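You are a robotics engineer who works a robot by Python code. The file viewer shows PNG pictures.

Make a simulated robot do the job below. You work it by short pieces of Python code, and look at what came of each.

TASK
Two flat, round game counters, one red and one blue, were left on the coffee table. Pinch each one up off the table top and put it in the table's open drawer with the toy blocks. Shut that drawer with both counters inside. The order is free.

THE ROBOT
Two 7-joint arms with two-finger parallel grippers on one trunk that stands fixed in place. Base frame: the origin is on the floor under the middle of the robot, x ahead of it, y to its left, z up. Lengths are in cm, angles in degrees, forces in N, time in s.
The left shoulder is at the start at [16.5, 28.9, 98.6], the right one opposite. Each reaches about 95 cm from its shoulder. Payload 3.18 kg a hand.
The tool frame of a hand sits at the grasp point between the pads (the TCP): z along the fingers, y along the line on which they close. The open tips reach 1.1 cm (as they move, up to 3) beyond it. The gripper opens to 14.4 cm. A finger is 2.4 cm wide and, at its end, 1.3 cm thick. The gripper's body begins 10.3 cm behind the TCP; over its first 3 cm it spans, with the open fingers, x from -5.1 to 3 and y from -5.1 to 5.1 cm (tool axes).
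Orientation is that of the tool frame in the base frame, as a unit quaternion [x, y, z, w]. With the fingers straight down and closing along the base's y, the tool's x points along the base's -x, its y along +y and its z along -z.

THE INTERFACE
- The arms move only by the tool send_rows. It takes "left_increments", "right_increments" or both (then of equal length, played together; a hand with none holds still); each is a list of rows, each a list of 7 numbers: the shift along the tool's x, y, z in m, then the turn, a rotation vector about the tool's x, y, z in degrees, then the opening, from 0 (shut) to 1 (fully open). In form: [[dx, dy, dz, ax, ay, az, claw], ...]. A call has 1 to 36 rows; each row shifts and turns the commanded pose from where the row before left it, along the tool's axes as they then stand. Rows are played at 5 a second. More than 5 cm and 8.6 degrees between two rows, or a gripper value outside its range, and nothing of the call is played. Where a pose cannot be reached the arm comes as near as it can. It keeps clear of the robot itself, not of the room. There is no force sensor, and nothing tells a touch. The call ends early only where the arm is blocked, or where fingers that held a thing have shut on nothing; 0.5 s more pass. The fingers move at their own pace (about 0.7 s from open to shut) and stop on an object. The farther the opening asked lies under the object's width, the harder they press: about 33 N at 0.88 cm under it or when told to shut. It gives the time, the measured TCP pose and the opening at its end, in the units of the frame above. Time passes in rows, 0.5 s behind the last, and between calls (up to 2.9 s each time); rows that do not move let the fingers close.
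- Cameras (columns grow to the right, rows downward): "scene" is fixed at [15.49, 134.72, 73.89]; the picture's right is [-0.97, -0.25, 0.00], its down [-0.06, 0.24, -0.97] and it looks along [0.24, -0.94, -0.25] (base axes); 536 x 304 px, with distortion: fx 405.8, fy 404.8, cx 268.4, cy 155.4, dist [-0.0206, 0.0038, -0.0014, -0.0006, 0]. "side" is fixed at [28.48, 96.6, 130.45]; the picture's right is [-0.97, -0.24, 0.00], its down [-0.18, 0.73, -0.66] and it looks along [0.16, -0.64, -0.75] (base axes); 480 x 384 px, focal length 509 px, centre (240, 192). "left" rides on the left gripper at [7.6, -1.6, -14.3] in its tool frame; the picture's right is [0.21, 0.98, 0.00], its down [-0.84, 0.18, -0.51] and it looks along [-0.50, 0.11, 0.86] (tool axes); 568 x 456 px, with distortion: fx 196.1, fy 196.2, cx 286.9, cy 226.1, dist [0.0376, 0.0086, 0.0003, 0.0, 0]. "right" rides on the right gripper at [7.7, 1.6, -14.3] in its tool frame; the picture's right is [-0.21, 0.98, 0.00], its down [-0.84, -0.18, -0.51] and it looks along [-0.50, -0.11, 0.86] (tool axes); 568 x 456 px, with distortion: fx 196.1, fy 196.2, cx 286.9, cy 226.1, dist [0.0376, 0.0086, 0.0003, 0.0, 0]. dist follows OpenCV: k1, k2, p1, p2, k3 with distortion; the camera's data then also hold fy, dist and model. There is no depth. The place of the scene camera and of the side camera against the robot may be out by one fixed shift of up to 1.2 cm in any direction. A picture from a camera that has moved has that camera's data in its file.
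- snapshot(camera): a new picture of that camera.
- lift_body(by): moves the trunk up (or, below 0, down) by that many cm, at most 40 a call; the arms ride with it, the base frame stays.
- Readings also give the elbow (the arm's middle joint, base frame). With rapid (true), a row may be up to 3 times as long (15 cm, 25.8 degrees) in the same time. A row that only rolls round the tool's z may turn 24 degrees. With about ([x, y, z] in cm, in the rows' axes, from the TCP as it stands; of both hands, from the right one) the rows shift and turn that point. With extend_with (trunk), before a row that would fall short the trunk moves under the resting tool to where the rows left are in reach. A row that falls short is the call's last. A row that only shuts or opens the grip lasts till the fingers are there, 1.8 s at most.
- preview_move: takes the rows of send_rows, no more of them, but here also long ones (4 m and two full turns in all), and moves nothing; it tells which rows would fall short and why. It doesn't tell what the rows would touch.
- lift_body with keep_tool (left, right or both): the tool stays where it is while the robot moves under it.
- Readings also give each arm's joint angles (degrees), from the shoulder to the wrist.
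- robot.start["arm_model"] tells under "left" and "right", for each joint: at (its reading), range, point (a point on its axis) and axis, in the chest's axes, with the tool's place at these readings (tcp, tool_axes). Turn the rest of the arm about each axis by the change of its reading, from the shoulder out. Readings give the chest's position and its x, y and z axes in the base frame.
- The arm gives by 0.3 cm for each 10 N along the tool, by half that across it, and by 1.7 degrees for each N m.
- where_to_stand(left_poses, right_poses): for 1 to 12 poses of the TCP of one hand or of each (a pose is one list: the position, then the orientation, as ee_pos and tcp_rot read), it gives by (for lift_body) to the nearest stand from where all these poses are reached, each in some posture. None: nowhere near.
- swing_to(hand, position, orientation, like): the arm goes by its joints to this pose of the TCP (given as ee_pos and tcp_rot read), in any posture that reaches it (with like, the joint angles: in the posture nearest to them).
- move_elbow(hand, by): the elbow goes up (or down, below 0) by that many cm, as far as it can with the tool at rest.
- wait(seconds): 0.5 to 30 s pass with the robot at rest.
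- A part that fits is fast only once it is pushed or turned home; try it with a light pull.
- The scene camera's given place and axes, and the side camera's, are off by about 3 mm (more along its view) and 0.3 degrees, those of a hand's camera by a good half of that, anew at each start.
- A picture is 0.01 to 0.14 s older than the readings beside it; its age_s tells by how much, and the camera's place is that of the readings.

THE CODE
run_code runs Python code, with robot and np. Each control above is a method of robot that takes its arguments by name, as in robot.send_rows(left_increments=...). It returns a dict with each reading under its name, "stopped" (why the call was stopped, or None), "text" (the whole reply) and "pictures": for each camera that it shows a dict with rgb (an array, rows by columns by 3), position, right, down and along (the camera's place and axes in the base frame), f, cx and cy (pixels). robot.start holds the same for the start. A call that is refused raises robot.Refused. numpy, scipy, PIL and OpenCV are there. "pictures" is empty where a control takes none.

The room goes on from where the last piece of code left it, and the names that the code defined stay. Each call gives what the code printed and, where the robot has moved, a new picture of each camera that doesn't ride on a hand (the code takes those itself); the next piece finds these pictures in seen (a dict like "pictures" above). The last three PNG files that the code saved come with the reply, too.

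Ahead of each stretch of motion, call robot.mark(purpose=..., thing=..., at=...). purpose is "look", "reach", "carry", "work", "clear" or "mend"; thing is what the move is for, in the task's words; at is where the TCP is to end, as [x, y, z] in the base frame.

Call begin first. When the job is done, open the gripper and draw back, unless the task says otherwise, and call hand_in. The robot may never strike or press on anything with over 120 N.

Request:
begin()

```text
The code runs in /workdir/runs/start0.
clock: 0.0
left_ee_pos: [45.64, 51.16, 66.95]
left_tcp_rot: [0.0, 1.0, 0.0, 0.001]
left_grip_width: 14.43
left_joint angles: [-4.1, 77.6, 33.0, 126.3, 114.5, -110.8, 64.9]
left_elbow: [14.84, 64.73, 92.33]
right_ee_pos: [61.5, 0.45, 67.23]
right_tcp_rot: [0.0, 1.0, 0.001, 0.0]
right_grip_width: 14.34
right_joint angles: [128.9, 8.3, -105.4, 89.6, -111.7, 89.7, -126.3]
right_elbow: [53.13, -31.24, 100.78]
trunk travel left (down, up): [-7.7, 29.3]
chest position: [14.81, -0.1, 99.71]
chest axes: [[0.8268, 0.0, -0.5626], [0.0, 1.0, 0.0], [0.5626, 0.0, 0.8268]]
at 0 s; pictures: scene, side
```

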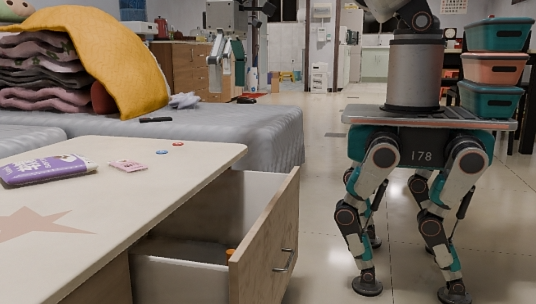

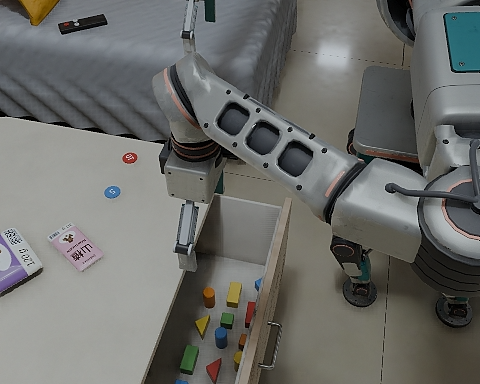

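```python
import cv2, json
from PIL import Image
print({k:(v if k not in('pictures','text') else None) for k,v in robot.start.items()})
P={}
for c in ['scene','side','left','right']:
    r=robot.snapshot(camera=c)
    P[c]=r['pictures'][c]
    print(c,{k:v for k,v in P[c].items() if k!='rgb'})
def save(p,name,s=2,box=None):
    im=Image.fromarray(np.asarray(p['rgb'] if isinstance(p,dict) else p).astype('uint8'))
    if box: im=im.crop(box)
    im=im.resize((im.width*s,im.height*s),Image.BICUBIC); im.save(name)
save(P['scene'],'scene.png',3);save(P['side'],'side.png',3);save(P['left'],'left.png',2)
```

```text
{'stopped': None, 'text': None, 'clock': 0.0, 'left_ee_pos': [45.64, 51.16, 66.95], 'left_tcp_rot': [0.0, 1.0, 0.0, 0.001], 'left_grip_width': 14.43, 'left_joint angles': [-4.1, 77.6, 33.0, 126.3, 114.5, -110.8, 64.9], 'left_elbow': [14.84, 64.73, 92.33], 'right_ee_pos': [61.5, 0.45, 67.23], 'right_tcp_rot': [0.0, 1.0, 0.001, 0.0], 'right_grip_width': 14.34, 'right_joint angles': [128.9, 8.3, -105.4, 89.6, -111.7, 89.7, -126.3], 'right_elbow': [53.13, -31.24, 100.78], 'trunk travel left (down, up)': [-7.7, 29.3], 'chest position': [14.81, -0.1, 99.71], 'chest axes': [[0.8268, 0.0, -0.5626], [0.0, 1.0, 0.0], [0.5626, 0.0, 0.8268]], 'pictures': None, 'arm_model': {'left': {'at': [-4.08, 77.57, 32.99, 126.32, 114.51, -110.82, 64.9], 'range': [[-66.0, 170.0], [-23.0, 147.0], [-147.0, 147.0], [2.0, 144.0], [-164.0, 164.0], [-164.0, 164.0], [-172.0, 172.0]], 'point': [[2.0, 21.56, 0.0], [2.0, 28.86, 0.0], [1.83, 39.52, -2.34], [4.18, 64.77, -6.34], [13.43, 62.24, -0.57], [29.74, 51.18, 11.0], [32.84, 51.19, 6.46]], 'axis': [[0.0, -1.0, 0.0], [0.9975, 0.0, -0.0712], [0.0153, -0.9766, 0.2146], [0.4848, -0.1805, -0.8558], [-0.7136, 0.4841, -0.5064], [-0.9295, -0.3677, -0.0292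], [-0.5637, -0.0008, 0.826]], 'slides': [False, False, False, False, False, False, False], 'tcp': [43.89, 51.21, -9.73], 'tool_axes': [[-0.826, 0.0001, -0.5637], [-0.0004, 1.0, 0.0007], [0.5637, 0.0008, -0.826]]}, 'right': {'at': [128.87, 8.28, -105.45, 89.64, -111.66, 89.69, -126.27], 'range': [[-66.0, 170.0], [-23.0, 147.0], [-147.0, 147.0], [2.0, 144.0], [-164.0, 164.0], [-164.0, 164.0], [-172.0, 172.0]], 'point': [[2.0, -21.56, 0.0], [2.0, -28.86, 0.0], [10.42, -30.43, 6.78], [30.91, -31.12, 22.23], [36.32, -21.34, 22.92], [42.72, 0.43, 20.26], [45.82, 0.43, 15.72]], 'axis': [[0.0, -1.0, 0.0], [0.6275, 0.0, -0.7786], [0.7705, -0.144, 0.621], [-0.575, 0.2636, 0.7745], [0.28, 0.9529, -0.1164], [-0.2949, 0.5131, -0.8061], [0.5632, 0.0003, -0.8263]], 'slides': [False, False, False, False, False, False, False], 'tcp': [56.86, 0.44, -0.48], 'tool_axes': [[-0.8263, 0.001, -0.5632], [0.0006, 1.0, 0.0008], [0.5632, 0.0003, -0.8263]]}}}
scene {'position': array([ 15.49, 134.72,  73.89]), 'right': array([-0.9687, -0.2483,  0.    ]), 'down': array([-0.0628,  0.2449, -0.9675]), 'along': array([ 0.2403, -0.9372, -0.2529]), 'f': 405.8, 'cx': 268.4, 'cy': 155.4, 'fy': 404.8, 'dist': array([-0.0206,  0.0038, -0.0014, -0.0006,  0.    ]), 'model': 'radial', 'age_s': 0.092}
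side {'position': array([ 28.48,  96.6 , 130.45]), 'right': array([-0.9709, -0.2394,  0.    ]), 'down': array([-0.1803,  0.7314, -0.6576]), 'along': array([ 0.1574, -0.6385, -0.7533]), 'f': 509.3, 'cx': 240.0, 'cy': 192.0, 'age_s': 0.089}
left {'position': array([37.93, 49.48, 81.2 ]), 'right': array([-2.098e-01,  9.777e-01,  6.000e-04]), 'down': array([0.842 , 0.1804, 0.5085]), 'along': array([ 0.4971,  0.1072, -0.8611]), 'f': 196.1, 'cx': 286.9, 'cy': 226.1, 'fy': 196.2, 'dist': array([0.0376, 0.0086, 0.0003, 0.    , 0.    ]), 'model': 'radial', 'age_s': 0.111}
right {'position': array([54.02,  2.15, 81.51]), 'right': array([ 0.2105,  0.9776, -0.001 ]), 'down': array([ 0.8425, -0.1809,  0.5074]), 'along': array([ 0.4959, -0.1077, -0.8617]), 'f': 196.1, 'cx': 286.9, 'cy': 226.1, 'fy': 196.2, 'dist': array([0.0376, 0.0086, 0.0003, 0.    , 0.    ]), 'model': 'radial', 'age_s': 0.105}
at 0 s; pictures: scene.png, side.png, left.png
```

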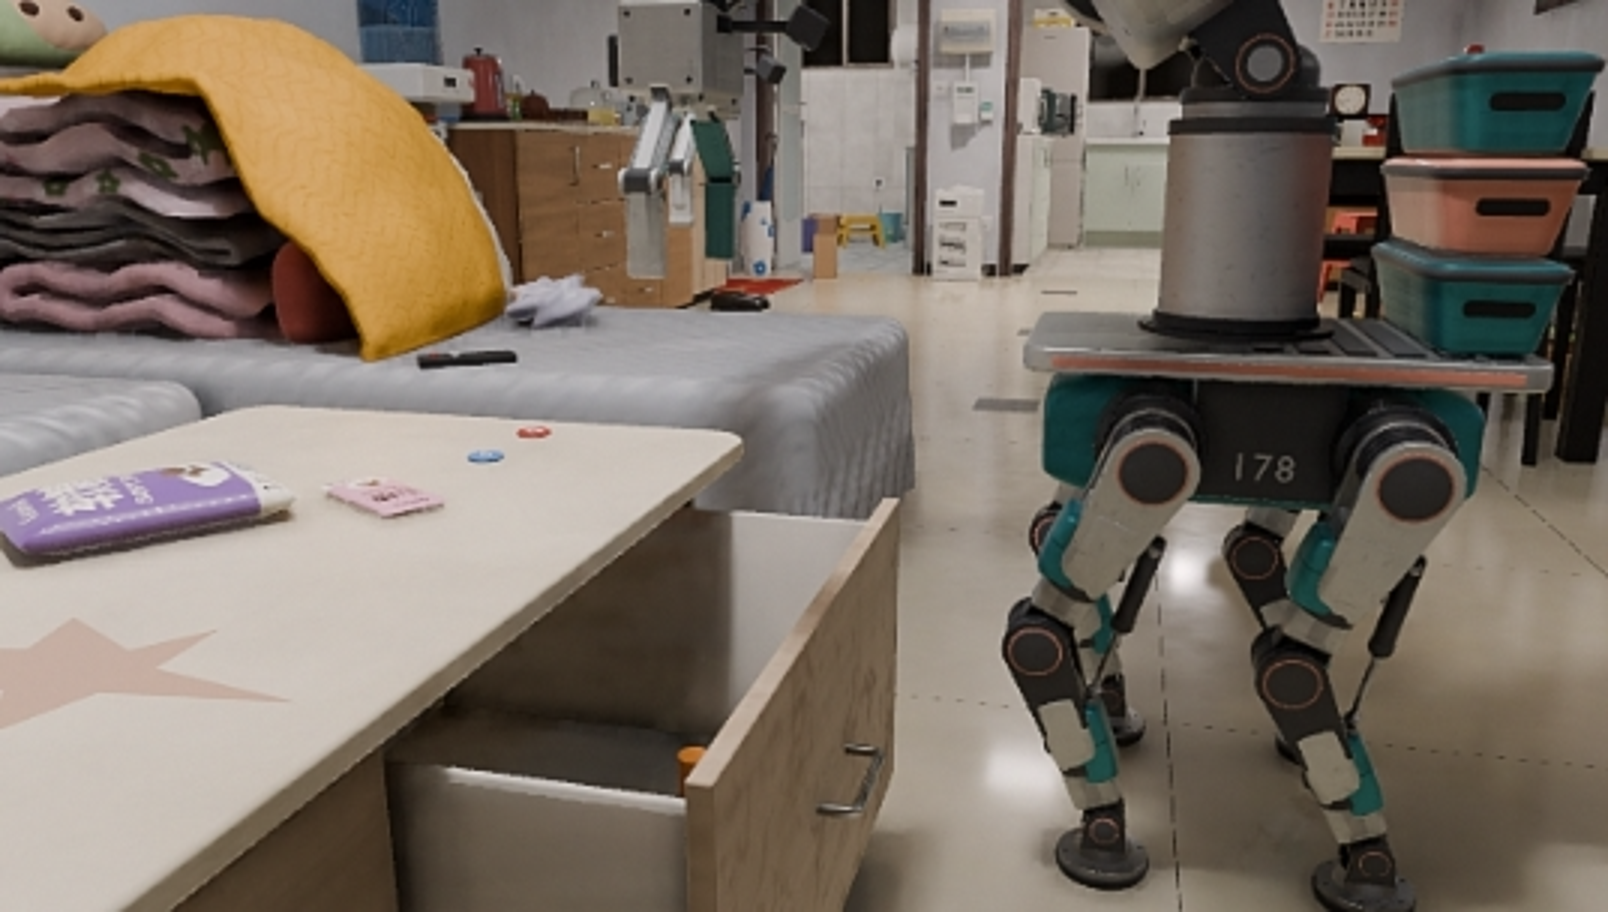

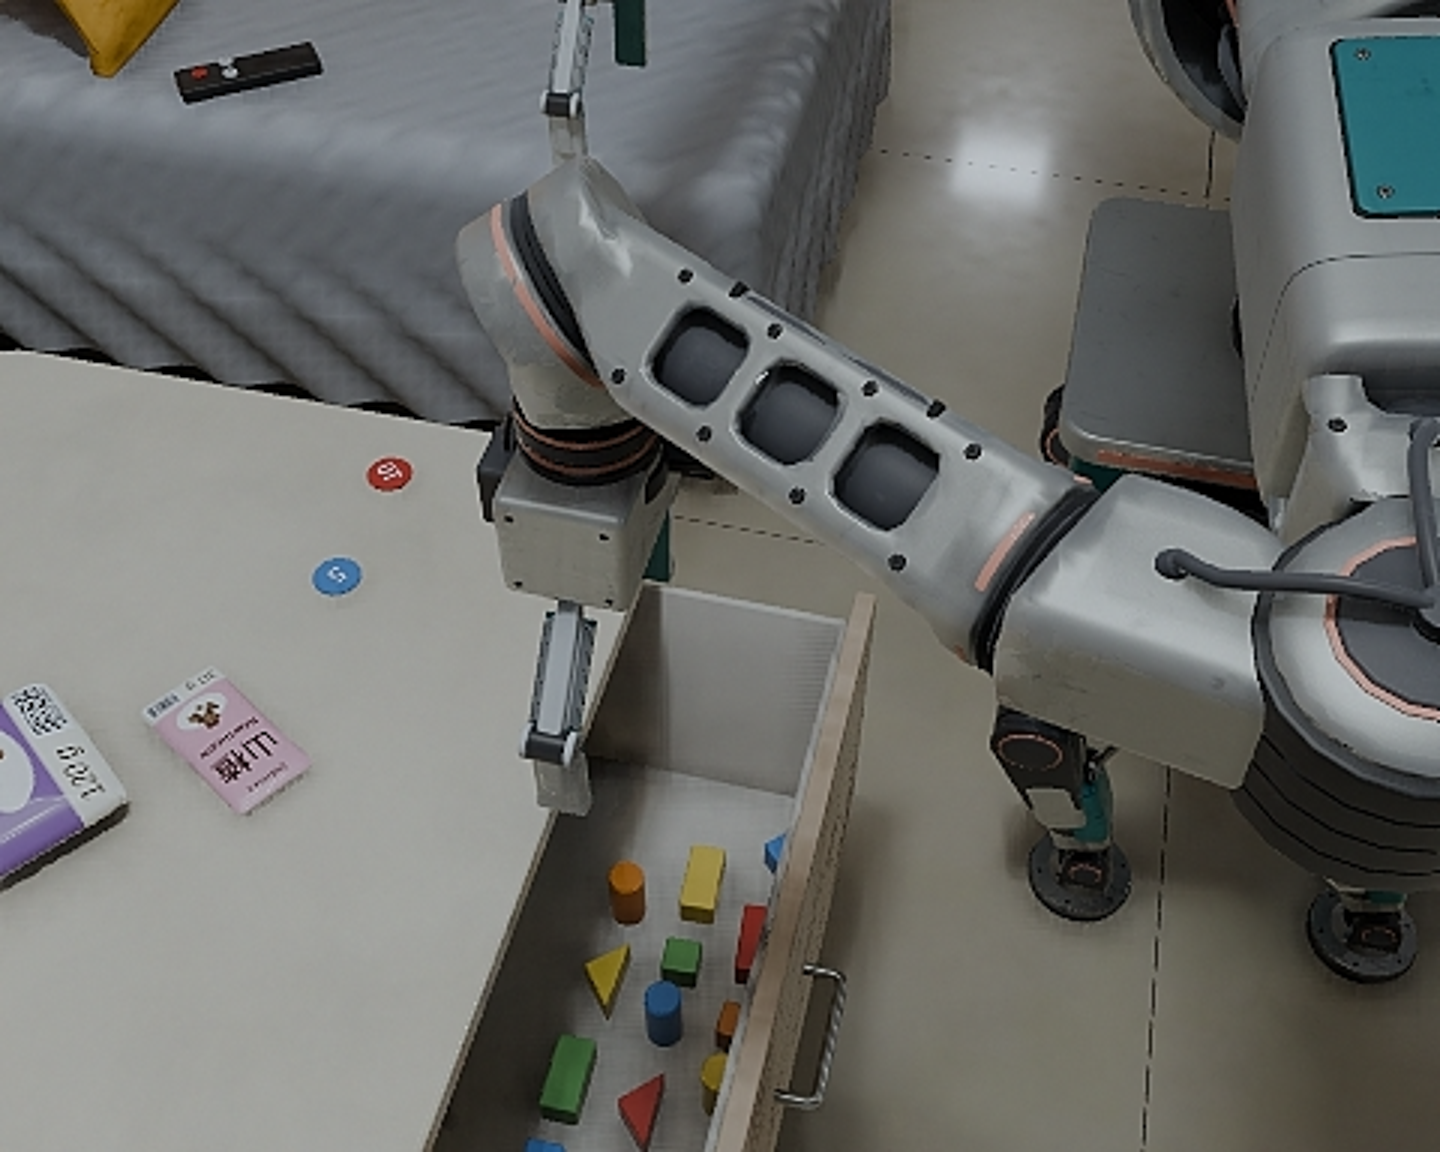

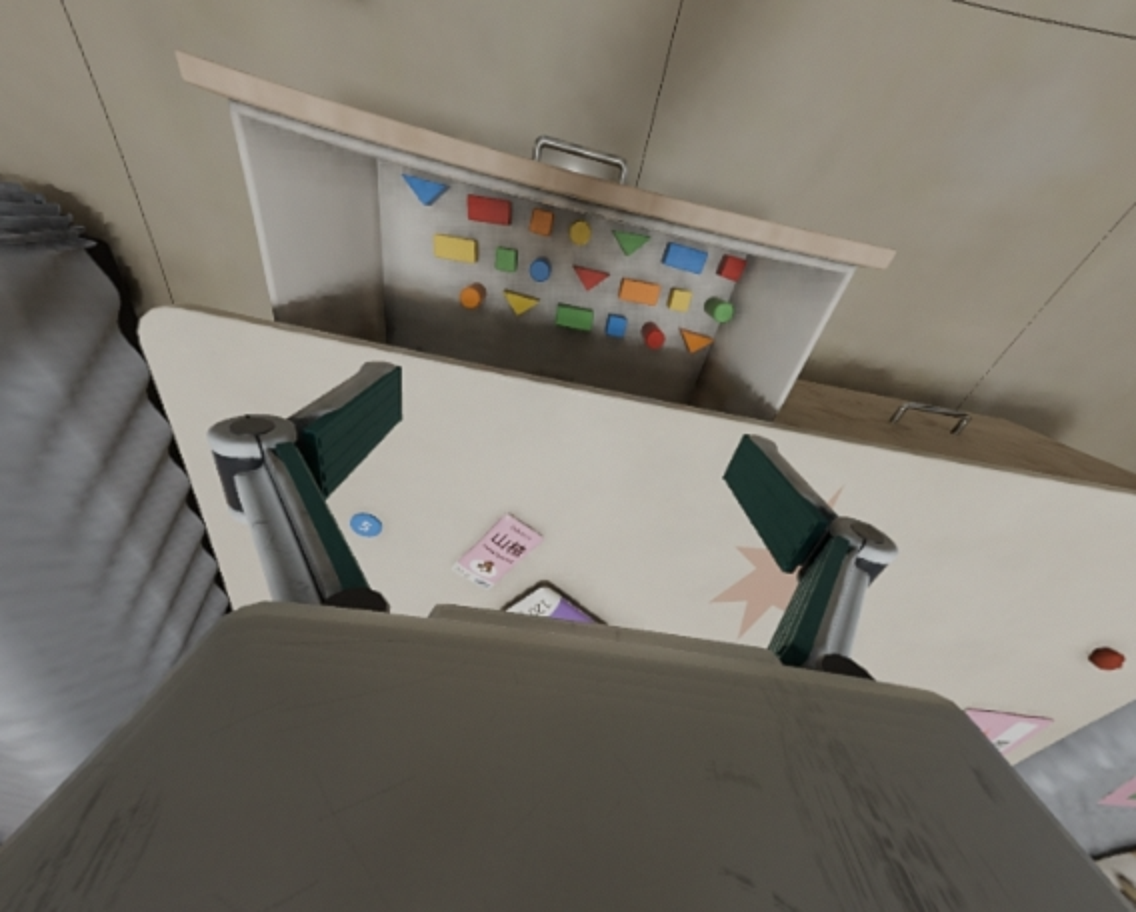

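```python
save(P['right'],'right.png',2)
def ray(p,u,v):
    fx=p['f'];fy=p.get('fy',fx)
    K=np.array([[fx,0,p['cx']],[0,fy,p['cy']],[0,0,1.]])
    d=np.array(p.get('dist',np.zeros(5)),float)
    n=cv2.undistortPointsIter(np.array([[[u,v]]],float),K,d,None,None,(cv2.TERM_CRITERIA_COUNT|cv2.TERM_CRITERIA_EPS,100,1e-10))[0,0]
    r=n[0]*np.array(p['right'])+n[1]*np.array(p['down'])+np.array(p['along'])
    return np.array(p['position'],float),r/np.linalg.norm(r)
def proj(p,X):
    X=np.atleast_2d(X)-np.array(p['position'])
    c=np.stack([X@p['right'],X@p['down'],X@p['along']],1)
    fx=p['f'];fy=p.get('fy',fx)
    K=np.array([[fx,0,p['cx']],[0,fy,p['cy']],[0,0,1.]])
    d=np.array(p.get('dist',np.zeros(5)),float)
    return cv2.projectPoints(c,np.zeros(3),np.zeros(3),K,d)[0][:,0]
def tri(obs):
    A=np.zeros((3,3));b=np.zeros(3);R=[]
    for p,u,v in obs:
        o,r=ray(p,u,v);M=np.eye(3)-np.outer(r,r);A+=M;b+=M@o;R.append((o,M))
    X=np.linalg.solve(A,b)
    return X.round(2),[round(float(np.linalg.norm(M@(X-o))),2) for o,M in R]
def onz(p,u,v,z):
    o,r=ray(p,u,v);return o+r*(z-o[2])/r[2]
s3=lambda u,v:((u+.5)/3-.5,(v+.5)/3-.5)
s2=lambda u,v:((u+.5)/2-.5,(v+.5)/2-.5)
print('blue',tri([(P['scene'],*s3(486,456)),(P['side'],*s3(337,576)),(P['left'],*s2(366,524))]))
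print('blue',tri([(P['scene'],*s3(486,456)),(P['side'],*s3(337,576))]))
print('red',tri([(P['scene'],*s3(534,432)),(P['side'],*s3(389,473))]))
print('front far top corner',tri([(P['scene'],*s3(891,499)),(P['side'],*s3(866,596)),(P['left'],*s2(179,66))]))
print('front near top corner',tri([(P['scene'],*s3(699,783)),(P['left'],*s2(891,259))]))
```

```text
blue (array([73.83, 31.58, 45.12]), [0.15, 0.46, 0.41])
blue (array([74.24, 30.88, 44.9 ]), [0.14, 0.14])
red (array([74.65, 19.75, 44.8 ]), [0.17, 0.17])
front far top corner (array([35.97, 19.56, 40.2 ]), [0.32, 0.19, 0.28])
front near top corner (array([35.68, 78.44, 40.51]), [0.25, 0.25])
at 0 s; pictures: right.png
```

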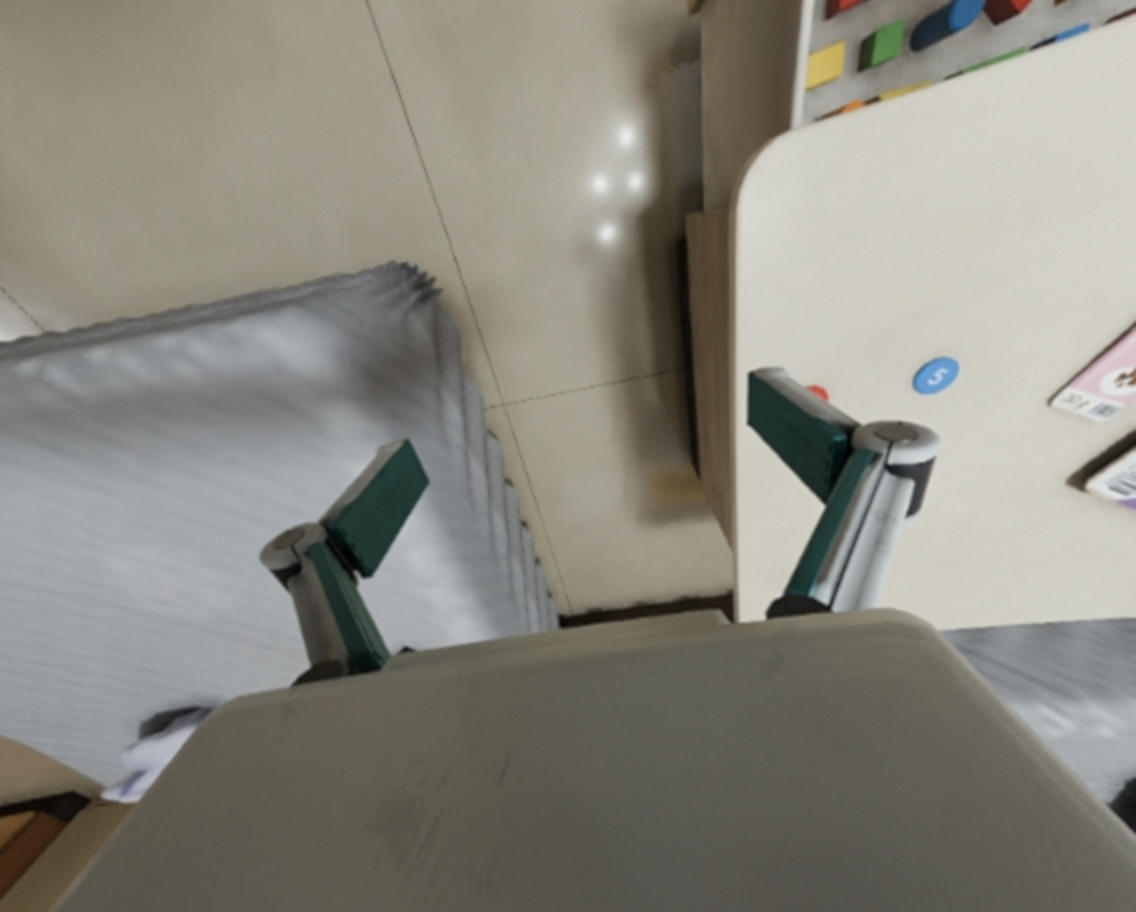

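```python
def blob(p,u,v,col,R=18):
    im=p['rgb'].astype(float)
    u0,v0=int(u-R),int(v-R);u0=max(u0,0);v0=max(v0,0)
    c=im[v0:int(v+R),u0:int(u+R)]
    s=(c[...,2]-c[...,0]) if col=='b' else (c[...,0]-c[...,1])
    S=8
    su=cv2.resize(s,None,fx=S,fy=S,interpolation=cv2.INTER_CUBIC)
    bg=np.median(np.r_[s[0],s[-1],s[:,0],s[:,-1]]);hi=np.percentile(s[s>(bg+s.max())/2],70)
    m=(su>(bg+hi)/2).astype('uint8')
    cs,_=cv2.findContours(m,cv2.RETR_EXTERNAL,cv2.CHAIN_APPROX_NONE)
    c0=max(cs,key=cv2.contourArea)
    pts=(c0[:,0].astype(float)+.5)/S-.5+[u0,v0]
    e=cv2.fitEllipse(pts.astype('float32'))
    return e,pts
B={}
for c,(u,v) in dict(scene=s3(486,456),side=s3(337,576),left=s2(366,524),right=s2(936,375)).items():
    B[c]=blob(P[c],u,v,'b');print(c,B[c][0])
print(tri([(P[c],*B[c][0][0]) for c in['left','right']]))
print(tri([(P[c],*B[c][0][0]) for c in['scene','side']]))
print(tri([(P[c],*B[c][0][0]) for c in B]))
def circ(p,pts,z):
    Q=np.array([onz(p,u,v,z) for u,v in pts[::4]])[:,:2]
    A=np.c_[2*Q,np.ones(len(Q))];s=np.linalg.lstsq(A,(Q**2).sum(1),rcond=None)[0]
    r=np.sqrt(s[2]+s[0]**2+s[1]**2);return s[:2].round(2),round(2*r,2),np.std(np.linalg.norm(Q-s[:2],axis=1)).round(3)
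for c in B: print(c,circ(P[c],B[c][1],45.1))
Rr={}
for c,(u,v) in dict(scene=s3(534,432),side=s3(389,473)).items():
    Rr[c]=blob(P[c],u,v,'r');print(c,Rr[c][0],circ(P[c],Rr[c][1],44.9))
print(tri([(P[c],*Rr[c][0][0]) for c in['scene','side']]))
save(P['scene'],'a.png',12,(100,125,220,185))
save(P['side'],'b.png',12,(90,140,160,210))
save(P['right'],'c.png',8,(360,150,500,260))
```

```text
scene ((161.38250732421875, 151.77450561523438), (4.05435848236084, 12.532224655151367), 86.39298248291016)
side ((111.83712005615234, 191.61428833007812), (11.843585014343262, 16.0285701751709), 76.52155303955078)
left ((182.45175170898438, 262.1278991699219), (11.267824172973633, 16.12601089477539), 106.82178497314453)
right ((467.5995788574219, 187.5501708984375), (15.141646385192871, 24.735084533691406), 58.53969192504883)
(array([73.57, 32.02, 45.35]), [0.16, 0.16])
(array([74.33, 30.85, 44.85]), [0.16, 0.16])
(array([73.68, 31.86, 45.4 ]), [0.32, 0.52, 0.29, 0.19])
scene (array([74.02, 31.71]), np.float64(4.5), np.float64(0.276))
side (array([74.05, 30.96]), np.float64(3.54), np.float64(0.03))
left (array([73.63, 31.92]), np.float64(3.59), np.float64(0.034))
right (array([73.93, 32.33]), np.float64(3.55), np.float64(0.022))
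scene ((177.42446899414062, 143.7951202392578), (3.9616570472717285, 12.516122817993164), 87.75540924072266) (array([74.64, 20.31]), np.float64(5.13), np.float64(0.341))
side ((129.4098663330078, 157.51109313964844), (10.637661933898926, 15.060248374938965), 79.61027526855469) (array([74.4 , 19.81]), np.float64(3.57), np.float64(0.028))
(array([74.67, 19.78, 44.76]), [0.22, 0.22])
at 0 s; pictures: a.png, b.png, c.png
```

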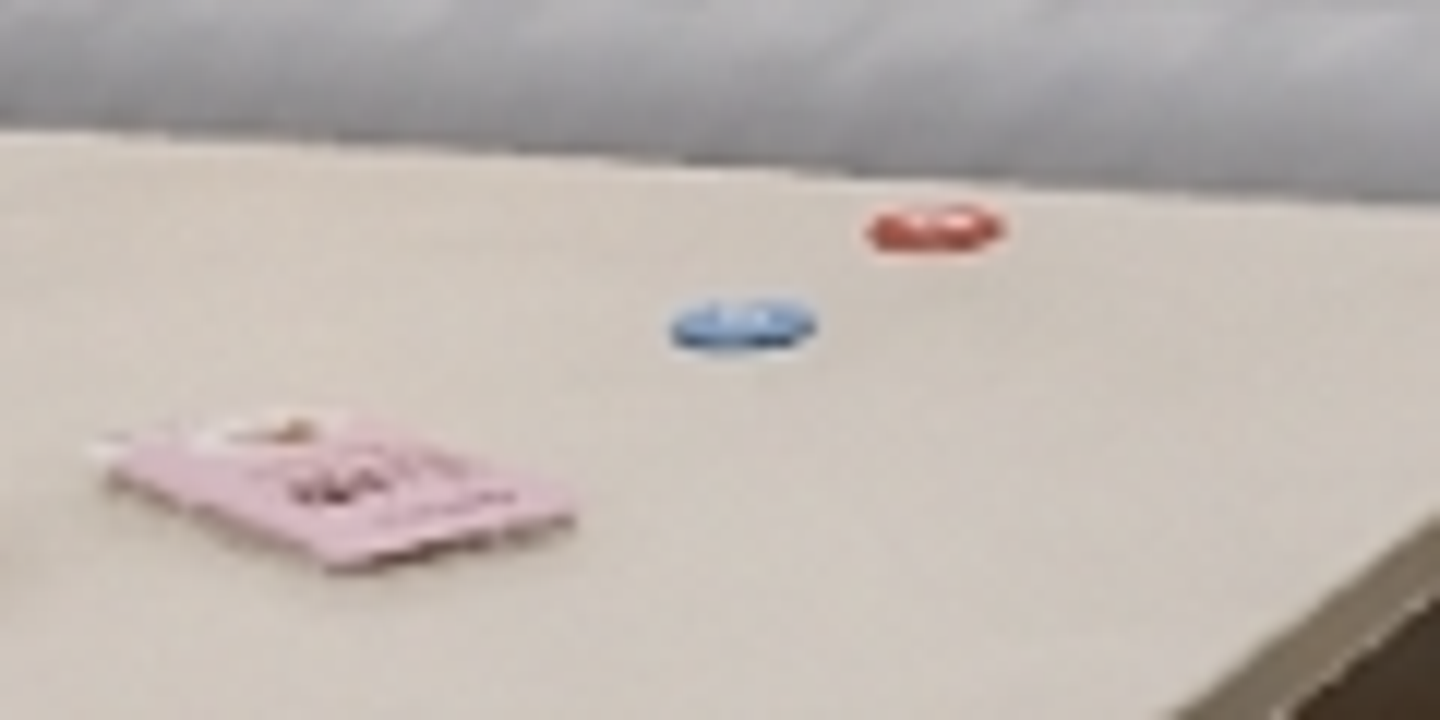

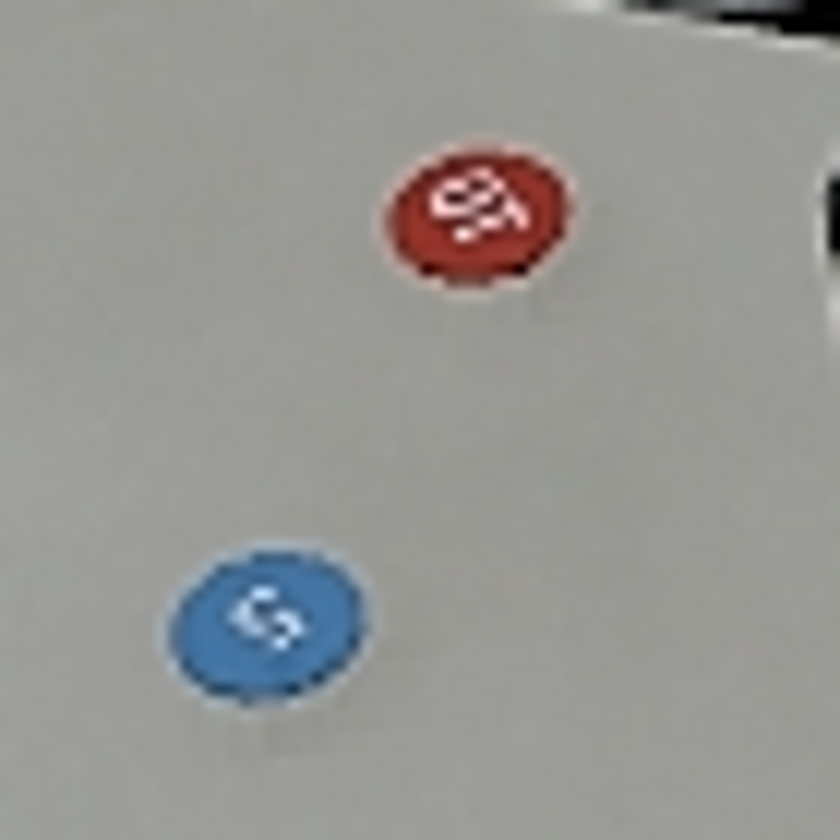

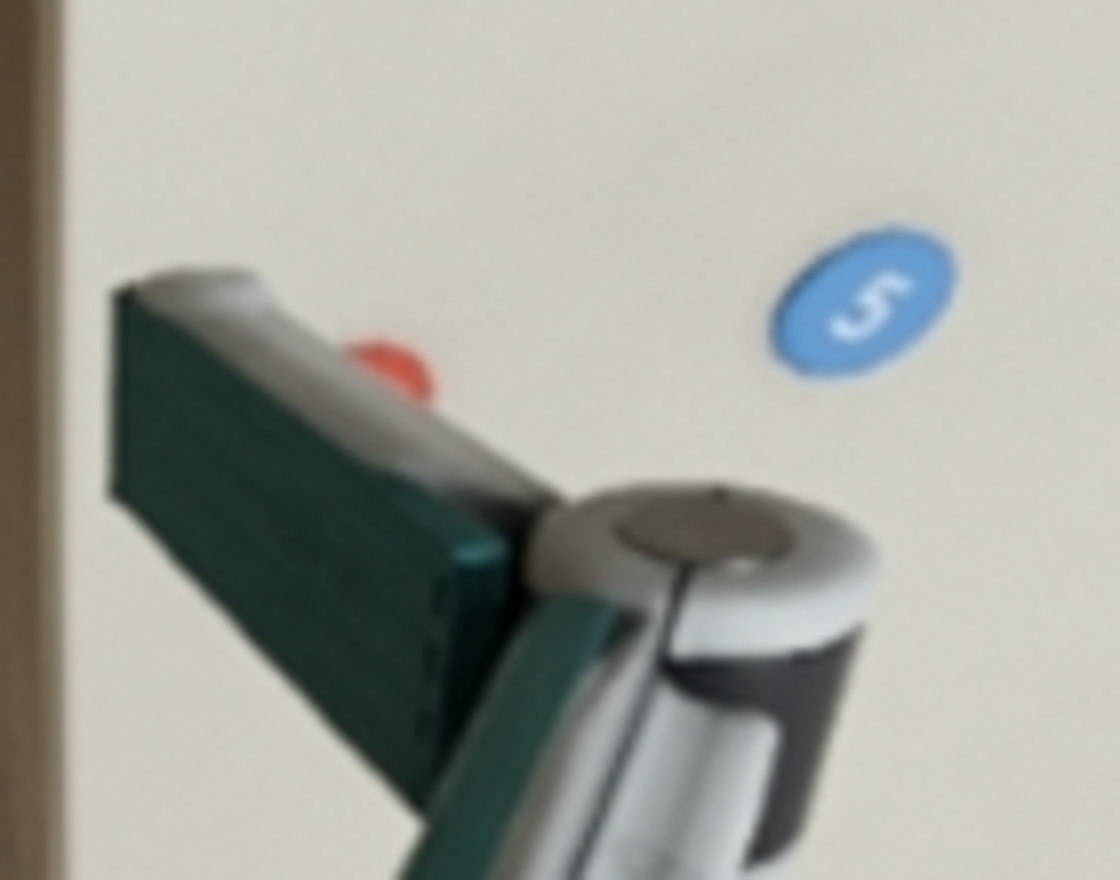

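```python
# fixed-camera shift estimated from blue counter
sh=np.array([73.6,32.0,45.3])-np.array([74.3,30.85,44.85])
def shifted(p): 
    q=dict(p);q['position']=np.array(p['position'])+sh*0.85;return q
S,D,L,R_=shifted(P['scene']),shifted(P['side']),P['left'],P['right']
print('table edge left cam',[onz(L,*s2(u,v),45.1).round(1) for u,v in[(200,313),(400,353),(600,392),(780,428),(1100,489)]])
print('table edge right cam',[onz(R_,*s2(u,v),45.1).round(1) for u,v in[(830,119),(1000,66),(1130,22),(735,300),(735,560)]])
print('front outer edge',[onz(L,*s2(u,v),40.4).round(1) for u,v in[(176,51),(500,150),(895,252)]])
print('front inner edge',[onz(L,*s2(u,v),40.4).round(1) for u,v in[(183,80),(500,172),(887,268)]])
print('front corner',tri([(S,*s3(898,499)),(D,*s3(875,597)),(L,*s2(176,51))]),tri([(S,*s3(714,786)),(L,*s2(895,252))]))
print('box top corner far',tri([(D,*s3(842,623)),(L,*s2(234,104))]))
print('floor corner far front',tri([(D,*s3(793,797)),(L,*s2(378,165))]))
print('orange cyl top',tri([(D,*s3(626,876)),(L,*s2(470,297)),(S,*s3(694,754))]))
print('blue cyl top',tri([(D,*s3(662,998)),(L,*s2(540,270))]))
print('green cube top',tri([(D,*s3(682,953)),(L,*s2(506,259))]))
print('yellow top',tri([(D,*s3(704,877)),(L,*s2(454,248))]))
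print('handle',tri([(D,*s3(841,975)),(L,*s2(540,140)),(S,*s3(879,751))]),tri([(D,*s3(815,1103)),(L,*s2(625,161)),(S,*s3(858,809))]))
# rectified views
def rect(p,z,x0,x1,y0,y1,s=14):
    xs=np.arange(x1,x0,-1/s);ys=np.arange(y1,y0,-1/s)
    X,Y=np.meshgrid(xs,ys,indexing='ij')
    uv=proj(p,np.c_[X.ravel(),Y.ravel(),np.full(X.size,z)]).reshape(*X.shape,2).astype('float32')
    im=cv2.remap(np.ascontiguousarray(p['rgb']).astype('uint8'),uv[...,0],uv[...,1],cv2.INTER_CUBIC)
    g=5 if s<40 else 1
    for x in range(int(np.ceil(x0/g)*g),int(x1)+1,g):
        r=int((x1-x)*s);cv2.line(im,(0,r),(25,r),(255,0,0),1);cv2.putText(im,str(x),(0,r-2),0,.45,(255,0,0),1)
        for y in range(int(np.ceil(y0/g)*g),int(y1)+1,g):
            cv2.circle(im,(int((y1-y)*s),r),1,(255,0,0),-1)
    for y in range(int(np.ceil(y0/g)*g),int(y1)+1,g):
        c=int((y1-y)*s);cv2.line(im,(c,0),(c,25),(255,0,0),1);cv2.putText(im,str(y),(c+2,14),0,.45,(255,0,0),1)
    return im
save(np.vstack([rect(L,16,30,62,15,85),rect(D,16,30,62,15,85)]),'a.png',1)
save(np.vstack([rect(L,40,28,62,12,85),rect(D,40,28,62,12,85)]),'b.png',1)
```

```text
table edge left cam [array([51.9, 19.9, 45.1]), array([51.7, 36. , 45.1]), array([51.5, 55. , 45.1]), array([51.5, 73.9, 45.1]), array([ 51.6, 108.6,  45.1])]
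table edge right cam [array([52.4, 20.6, 45.1]), array([52.5, 30.4, 45.1]), array([52.6, 36.6, 45.1]), array([62.9, 14.5, 45.1]), array([94.7, 14.2, 45.1])]
front outer edge [array([34.9, 19.9, 40.4]), array([34.7, 42.6, 40.4]), array([34.9, 78.4, 40.4])]
front inner edge [array([36.4, 19.8, 40.4]), array([36.1, 42.8, 40.4]), array([36.2, 78.6, 40.4])]
front corner (array([34.9 , 19.94, 40.35]), [0.18, 0.23, 0.1]) (array([34.84, 78.5 , 40.27]), [0.03, 0.03])
box top corner far (array([36.82, 21.65, 38.5 ]), [0.04, 0.04])
floor corner far front (array([38.73, 23.49, 16.09]), [0.84, 0.84])
orange cyl top (array([51.18, 36.39, 18.41]), [0.06, 0.17, 0.21])
blue cyl top (array([45.3 , 45.98, 18.12]), [0.09, 0.09])
green cube top (array([45.17, 40.67, 15.72]), [0.05, 0.05])
yellow top (array([45.41, 32.83, 14.74]), [0.06, 0.06])
handle (array([31.84, 44.34, 25.35]), [0.06, 0.11, 0.16]) (array([31.65, 54.15, 25.37]), [0.21, 0.21, 0.1])
at 0 s; pictures: a.png, b.png
```

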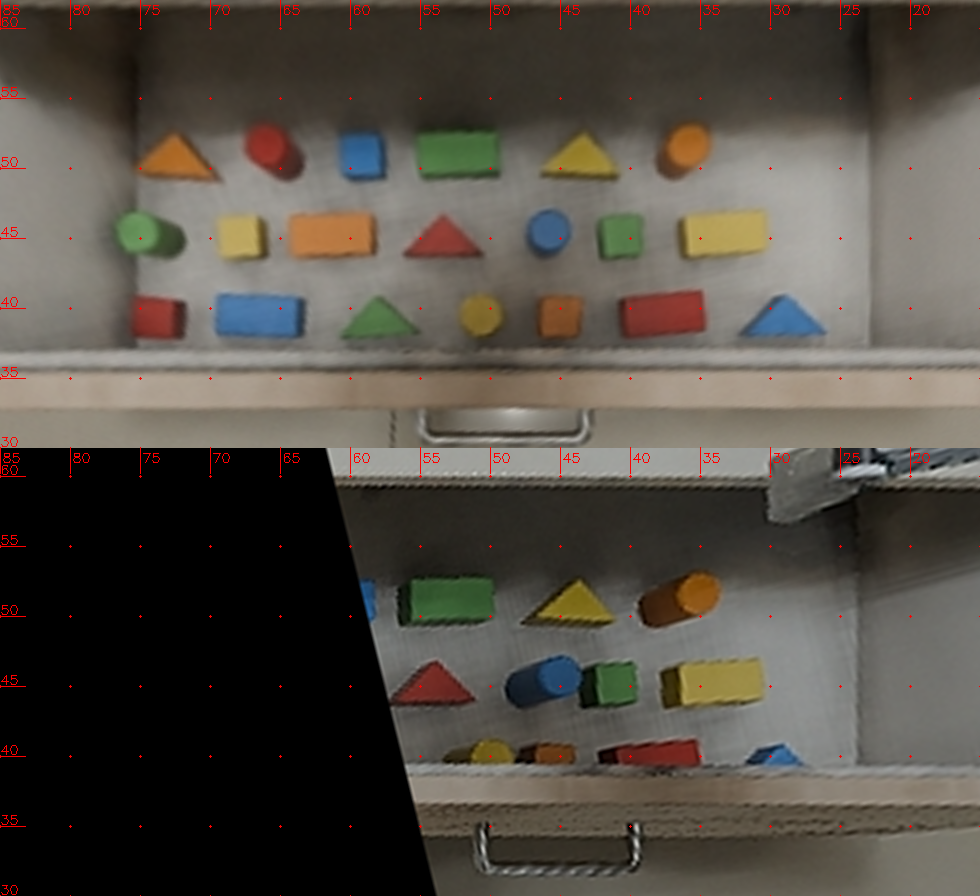

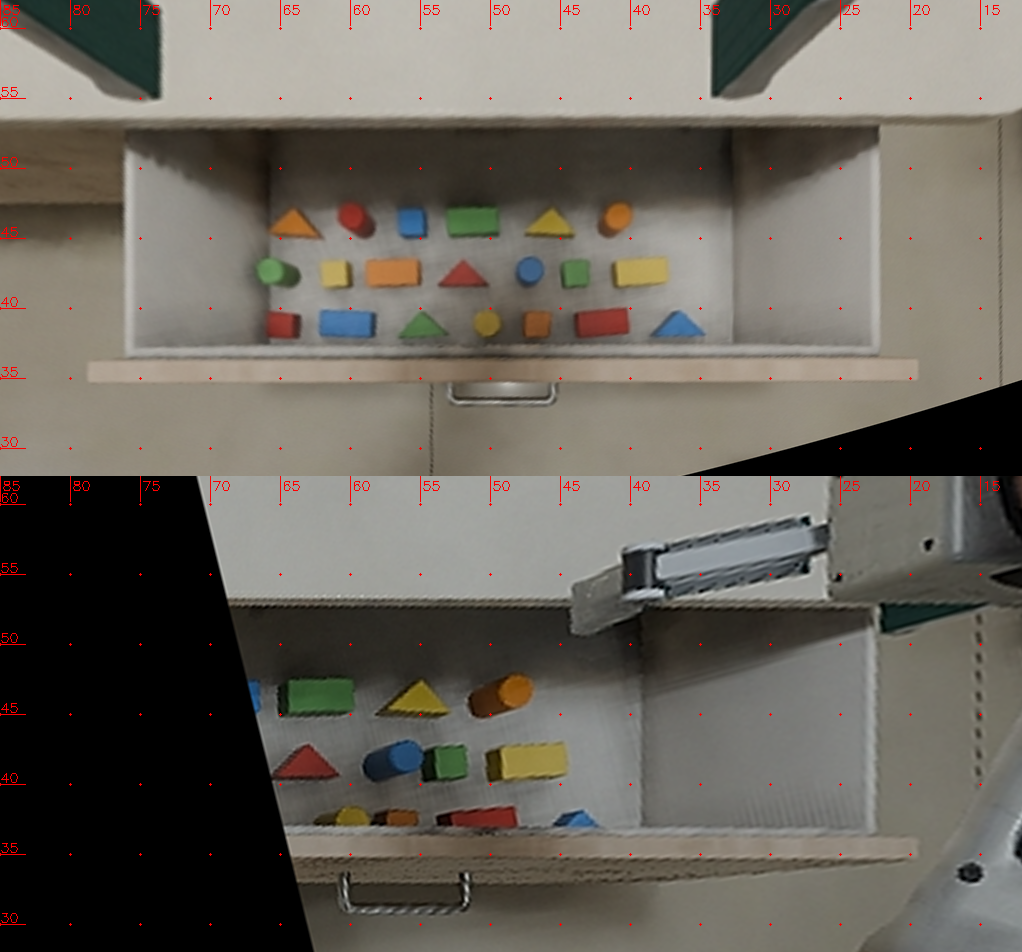

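```python
from scipy.spatial.transform import Rotation as Rot, Slerp
from scipy.interpolate import PchipInterpolator
from scipy.ndimage import gaussian_filter1d
W=14.4
Rdown=Rot.from_quat([0,1,0,0])
def ori(yaw=0,rx=0,ry=0):
    return Rot.from_euler('y',ry,degrees=True)*Rot.from_euler('x',rx,degrees=True)*Rot.from_euler('z',yaw,degrees=True)*Rdown
cur=dict(p=np.array(robot.start['left_ee_pos']),R=Rot.from_quat(robot.start['left_tcp_rot']),g=W)
def plan(wps,start=None,v=4.2,w=7.8,blend=1.0,ramp=2.0):
    """wps: (pos,Rot,opening cm[,speed cm/row]); corners rounded, ends eased"""
    st=start or cur
    Ps=[st['p']]+[np.array(a[0],float) for a in wps];Rs=[st['R']]+[a[1] for a in wps];G=[st['g']]+[a[2] for a in wps]
    T=[0]
    for i,a in enumerate(wps):
        vv=a[3] if len(a)>3 else v
        T.append(T[-1]+max(np.linalg.norm(Ps[i+1]-Ps[i])/vv,np.degrees((Rs[i].inv()*Rs[i+1]).magnitude())/w,0.3))
    T=np.array(T);dt=0.02;pad=ramp/2*blend
    t=np.arange(-3*pad-1,T[-1]+3*pad+1,dt);tc=np.clip(t,0,T[-1])
    X=np.c_[np.stack([np.interp(tc,T,np.array(Ps)[:,k]) for k in range(3)],1),(Rs[0].inv()*Slerp(T,Rot.concatenate(Rs))(tc)).as_rotvec(),np.interp(tc,T,G)]
    k=int(2*pad/dt)|1;ker=np.ones(k)/k
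    from scipy.ndimage import convolve1d
    X=convolve1d(X,ker,axis=0,mode='nearest')
    n=int(np.ceil(T[-1]+2*pad));ts=np.linspace(-pad-dt,T[-1]+pad+dt,n+1)
    Y=np.stack([np.interp(ts,t,X[:,k]) for k in range(7)],1)
    rows=[];p,R=st['p'],st['R'];poses=[]
    for y in Y[1:]:
        Rn=Rs[0]*Rot.from_rotvec(y[3:6])
        rows.append([*map(float,R.inv().apply(y[:3]-p)/100),*map(float,(R.inv()*Rn).as_rotvec(degrees=True)),float(np.clip(y[6]/W,0,1))])
        p,R=y[:3],Rn;poses.append((p,R))
    return rows,dict(p=Ps[-1],R=Rs[-1],g=G[-1]),poses
def show(r):
    print({k:r[k] for k in r if k.startswith('left') or k in('stopped','clock','chest position')})
    print('cmd',cur['p'].round(2),'err',(np.array(r['left_ee_pos'])-cur['p']).round(2),'rot err',(Rot.from_quat(r['left_tcp_rot'])*cur['R'].inv()).as_rotvec(degrees=True).round(2))
def go(wps,**k):
    global last
    rows,end,_=plan(wps,**k)
    assert len(rows)<=36,len(rows)
    last=robot.send_rows(left_increments=rows);cur.update(end);print(len(rows),'rows');show(last);return last
Rg=ori(-90)
print(Rg.as_matrix().round(2))
rows1,e1,_=plan([([73.6,32,53],Rg,5.6)])
r=robot.preview_move(left_increments=rows1);print(len(rows1),r)
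Rd=ori(-90,rx=-15);print(Rd.as_matrix().round(2))
def longrows(wps,st=None):
    st=st or cur;p,R=st['p'],st['R'];rows=[]
    for q,Rn in wps:
        q=np.array(q,float);rows.append([*map(float,R.inv().apply(q-p)/100),*map(float,(R.inv()*Rn).as_rotvec(degrees=True)),0.3]);p,R=q,Rn
    return rows
r=robot.preview_move(left_increments=longrows([([73.6,32,53],Rg),([73.6,32,48],Rg),([70,32,54],Rg),([44.6,33,54],Rg),([44.6,27,17],Rd),([44.6,33,54],Rg),([74,21,54],Rg),([74,21,48],Rg)]));print(r)
```

```text
[[-0.  1.  0.]
 [ 1.  0.  0.]
 [ 0.  0. -1.]]
14 {'stopped': None, 'text': 'every row is in reach', 'every row is in reach': '', 'pictures': {}}
[[-0.    1.    0.  ]
 [ 0.97  0.   -0.26]
 [-0.26 -0.   -0.97]]
{'stopped': None, 'text': 'every row is in reach', 'every row is in reach': '', 'pictures': {}}
at 0 s; pictures: scene, side
```

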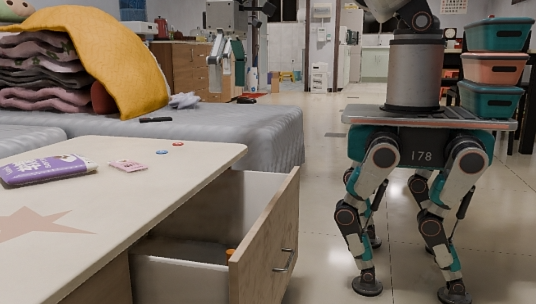

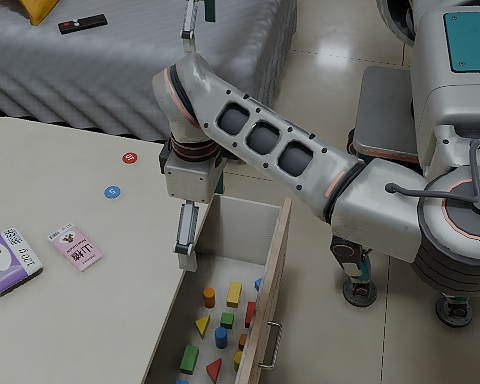

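```python
robot.mark(purpose='reach',thing='blue counter',at=[73.6,32,48])
r=go([([72.8,32.5,56],Rg,5.4),([73.6,32,52],Rg,5.4,3)])
def snaps(cs=('left','scene','side')):
    return {c:robot.snapshot(camera=c)['pictures'][c] for c in cs}
P1=snaps();r1=r
save(P1['left'],'left.png',2);save(P1['scene'],'scene.png',3);save(P1['side'],'side.png',3)
```

```text
15 rows
{'stopped': None, 'clock': 3.6, 'left_ee_pos': [73.54, 32.09, 51.82], 'left_tcp_rot': [0.706, 0.708, 0.001, 0.0], 'left_grip_width': 5.48, 'left_joint angles': [-61.8, 146.7, 62.8, 69.5, 115.5, -70.1, -34.9], 'left_elbow': [48.22, 46.44, 93.74], "left joints allow a turn about the tool's z of": [140.0, -200.0], 'chest position': [14.83, -0.1, 99.69]}
cmd [73.6 32.  52. ] err [-0.06  0.09 -0.18] rot err [ 0.08 -0.08  0.16]
at 4 s; pictures: scene, side, left.png, scene.png, side.png
```

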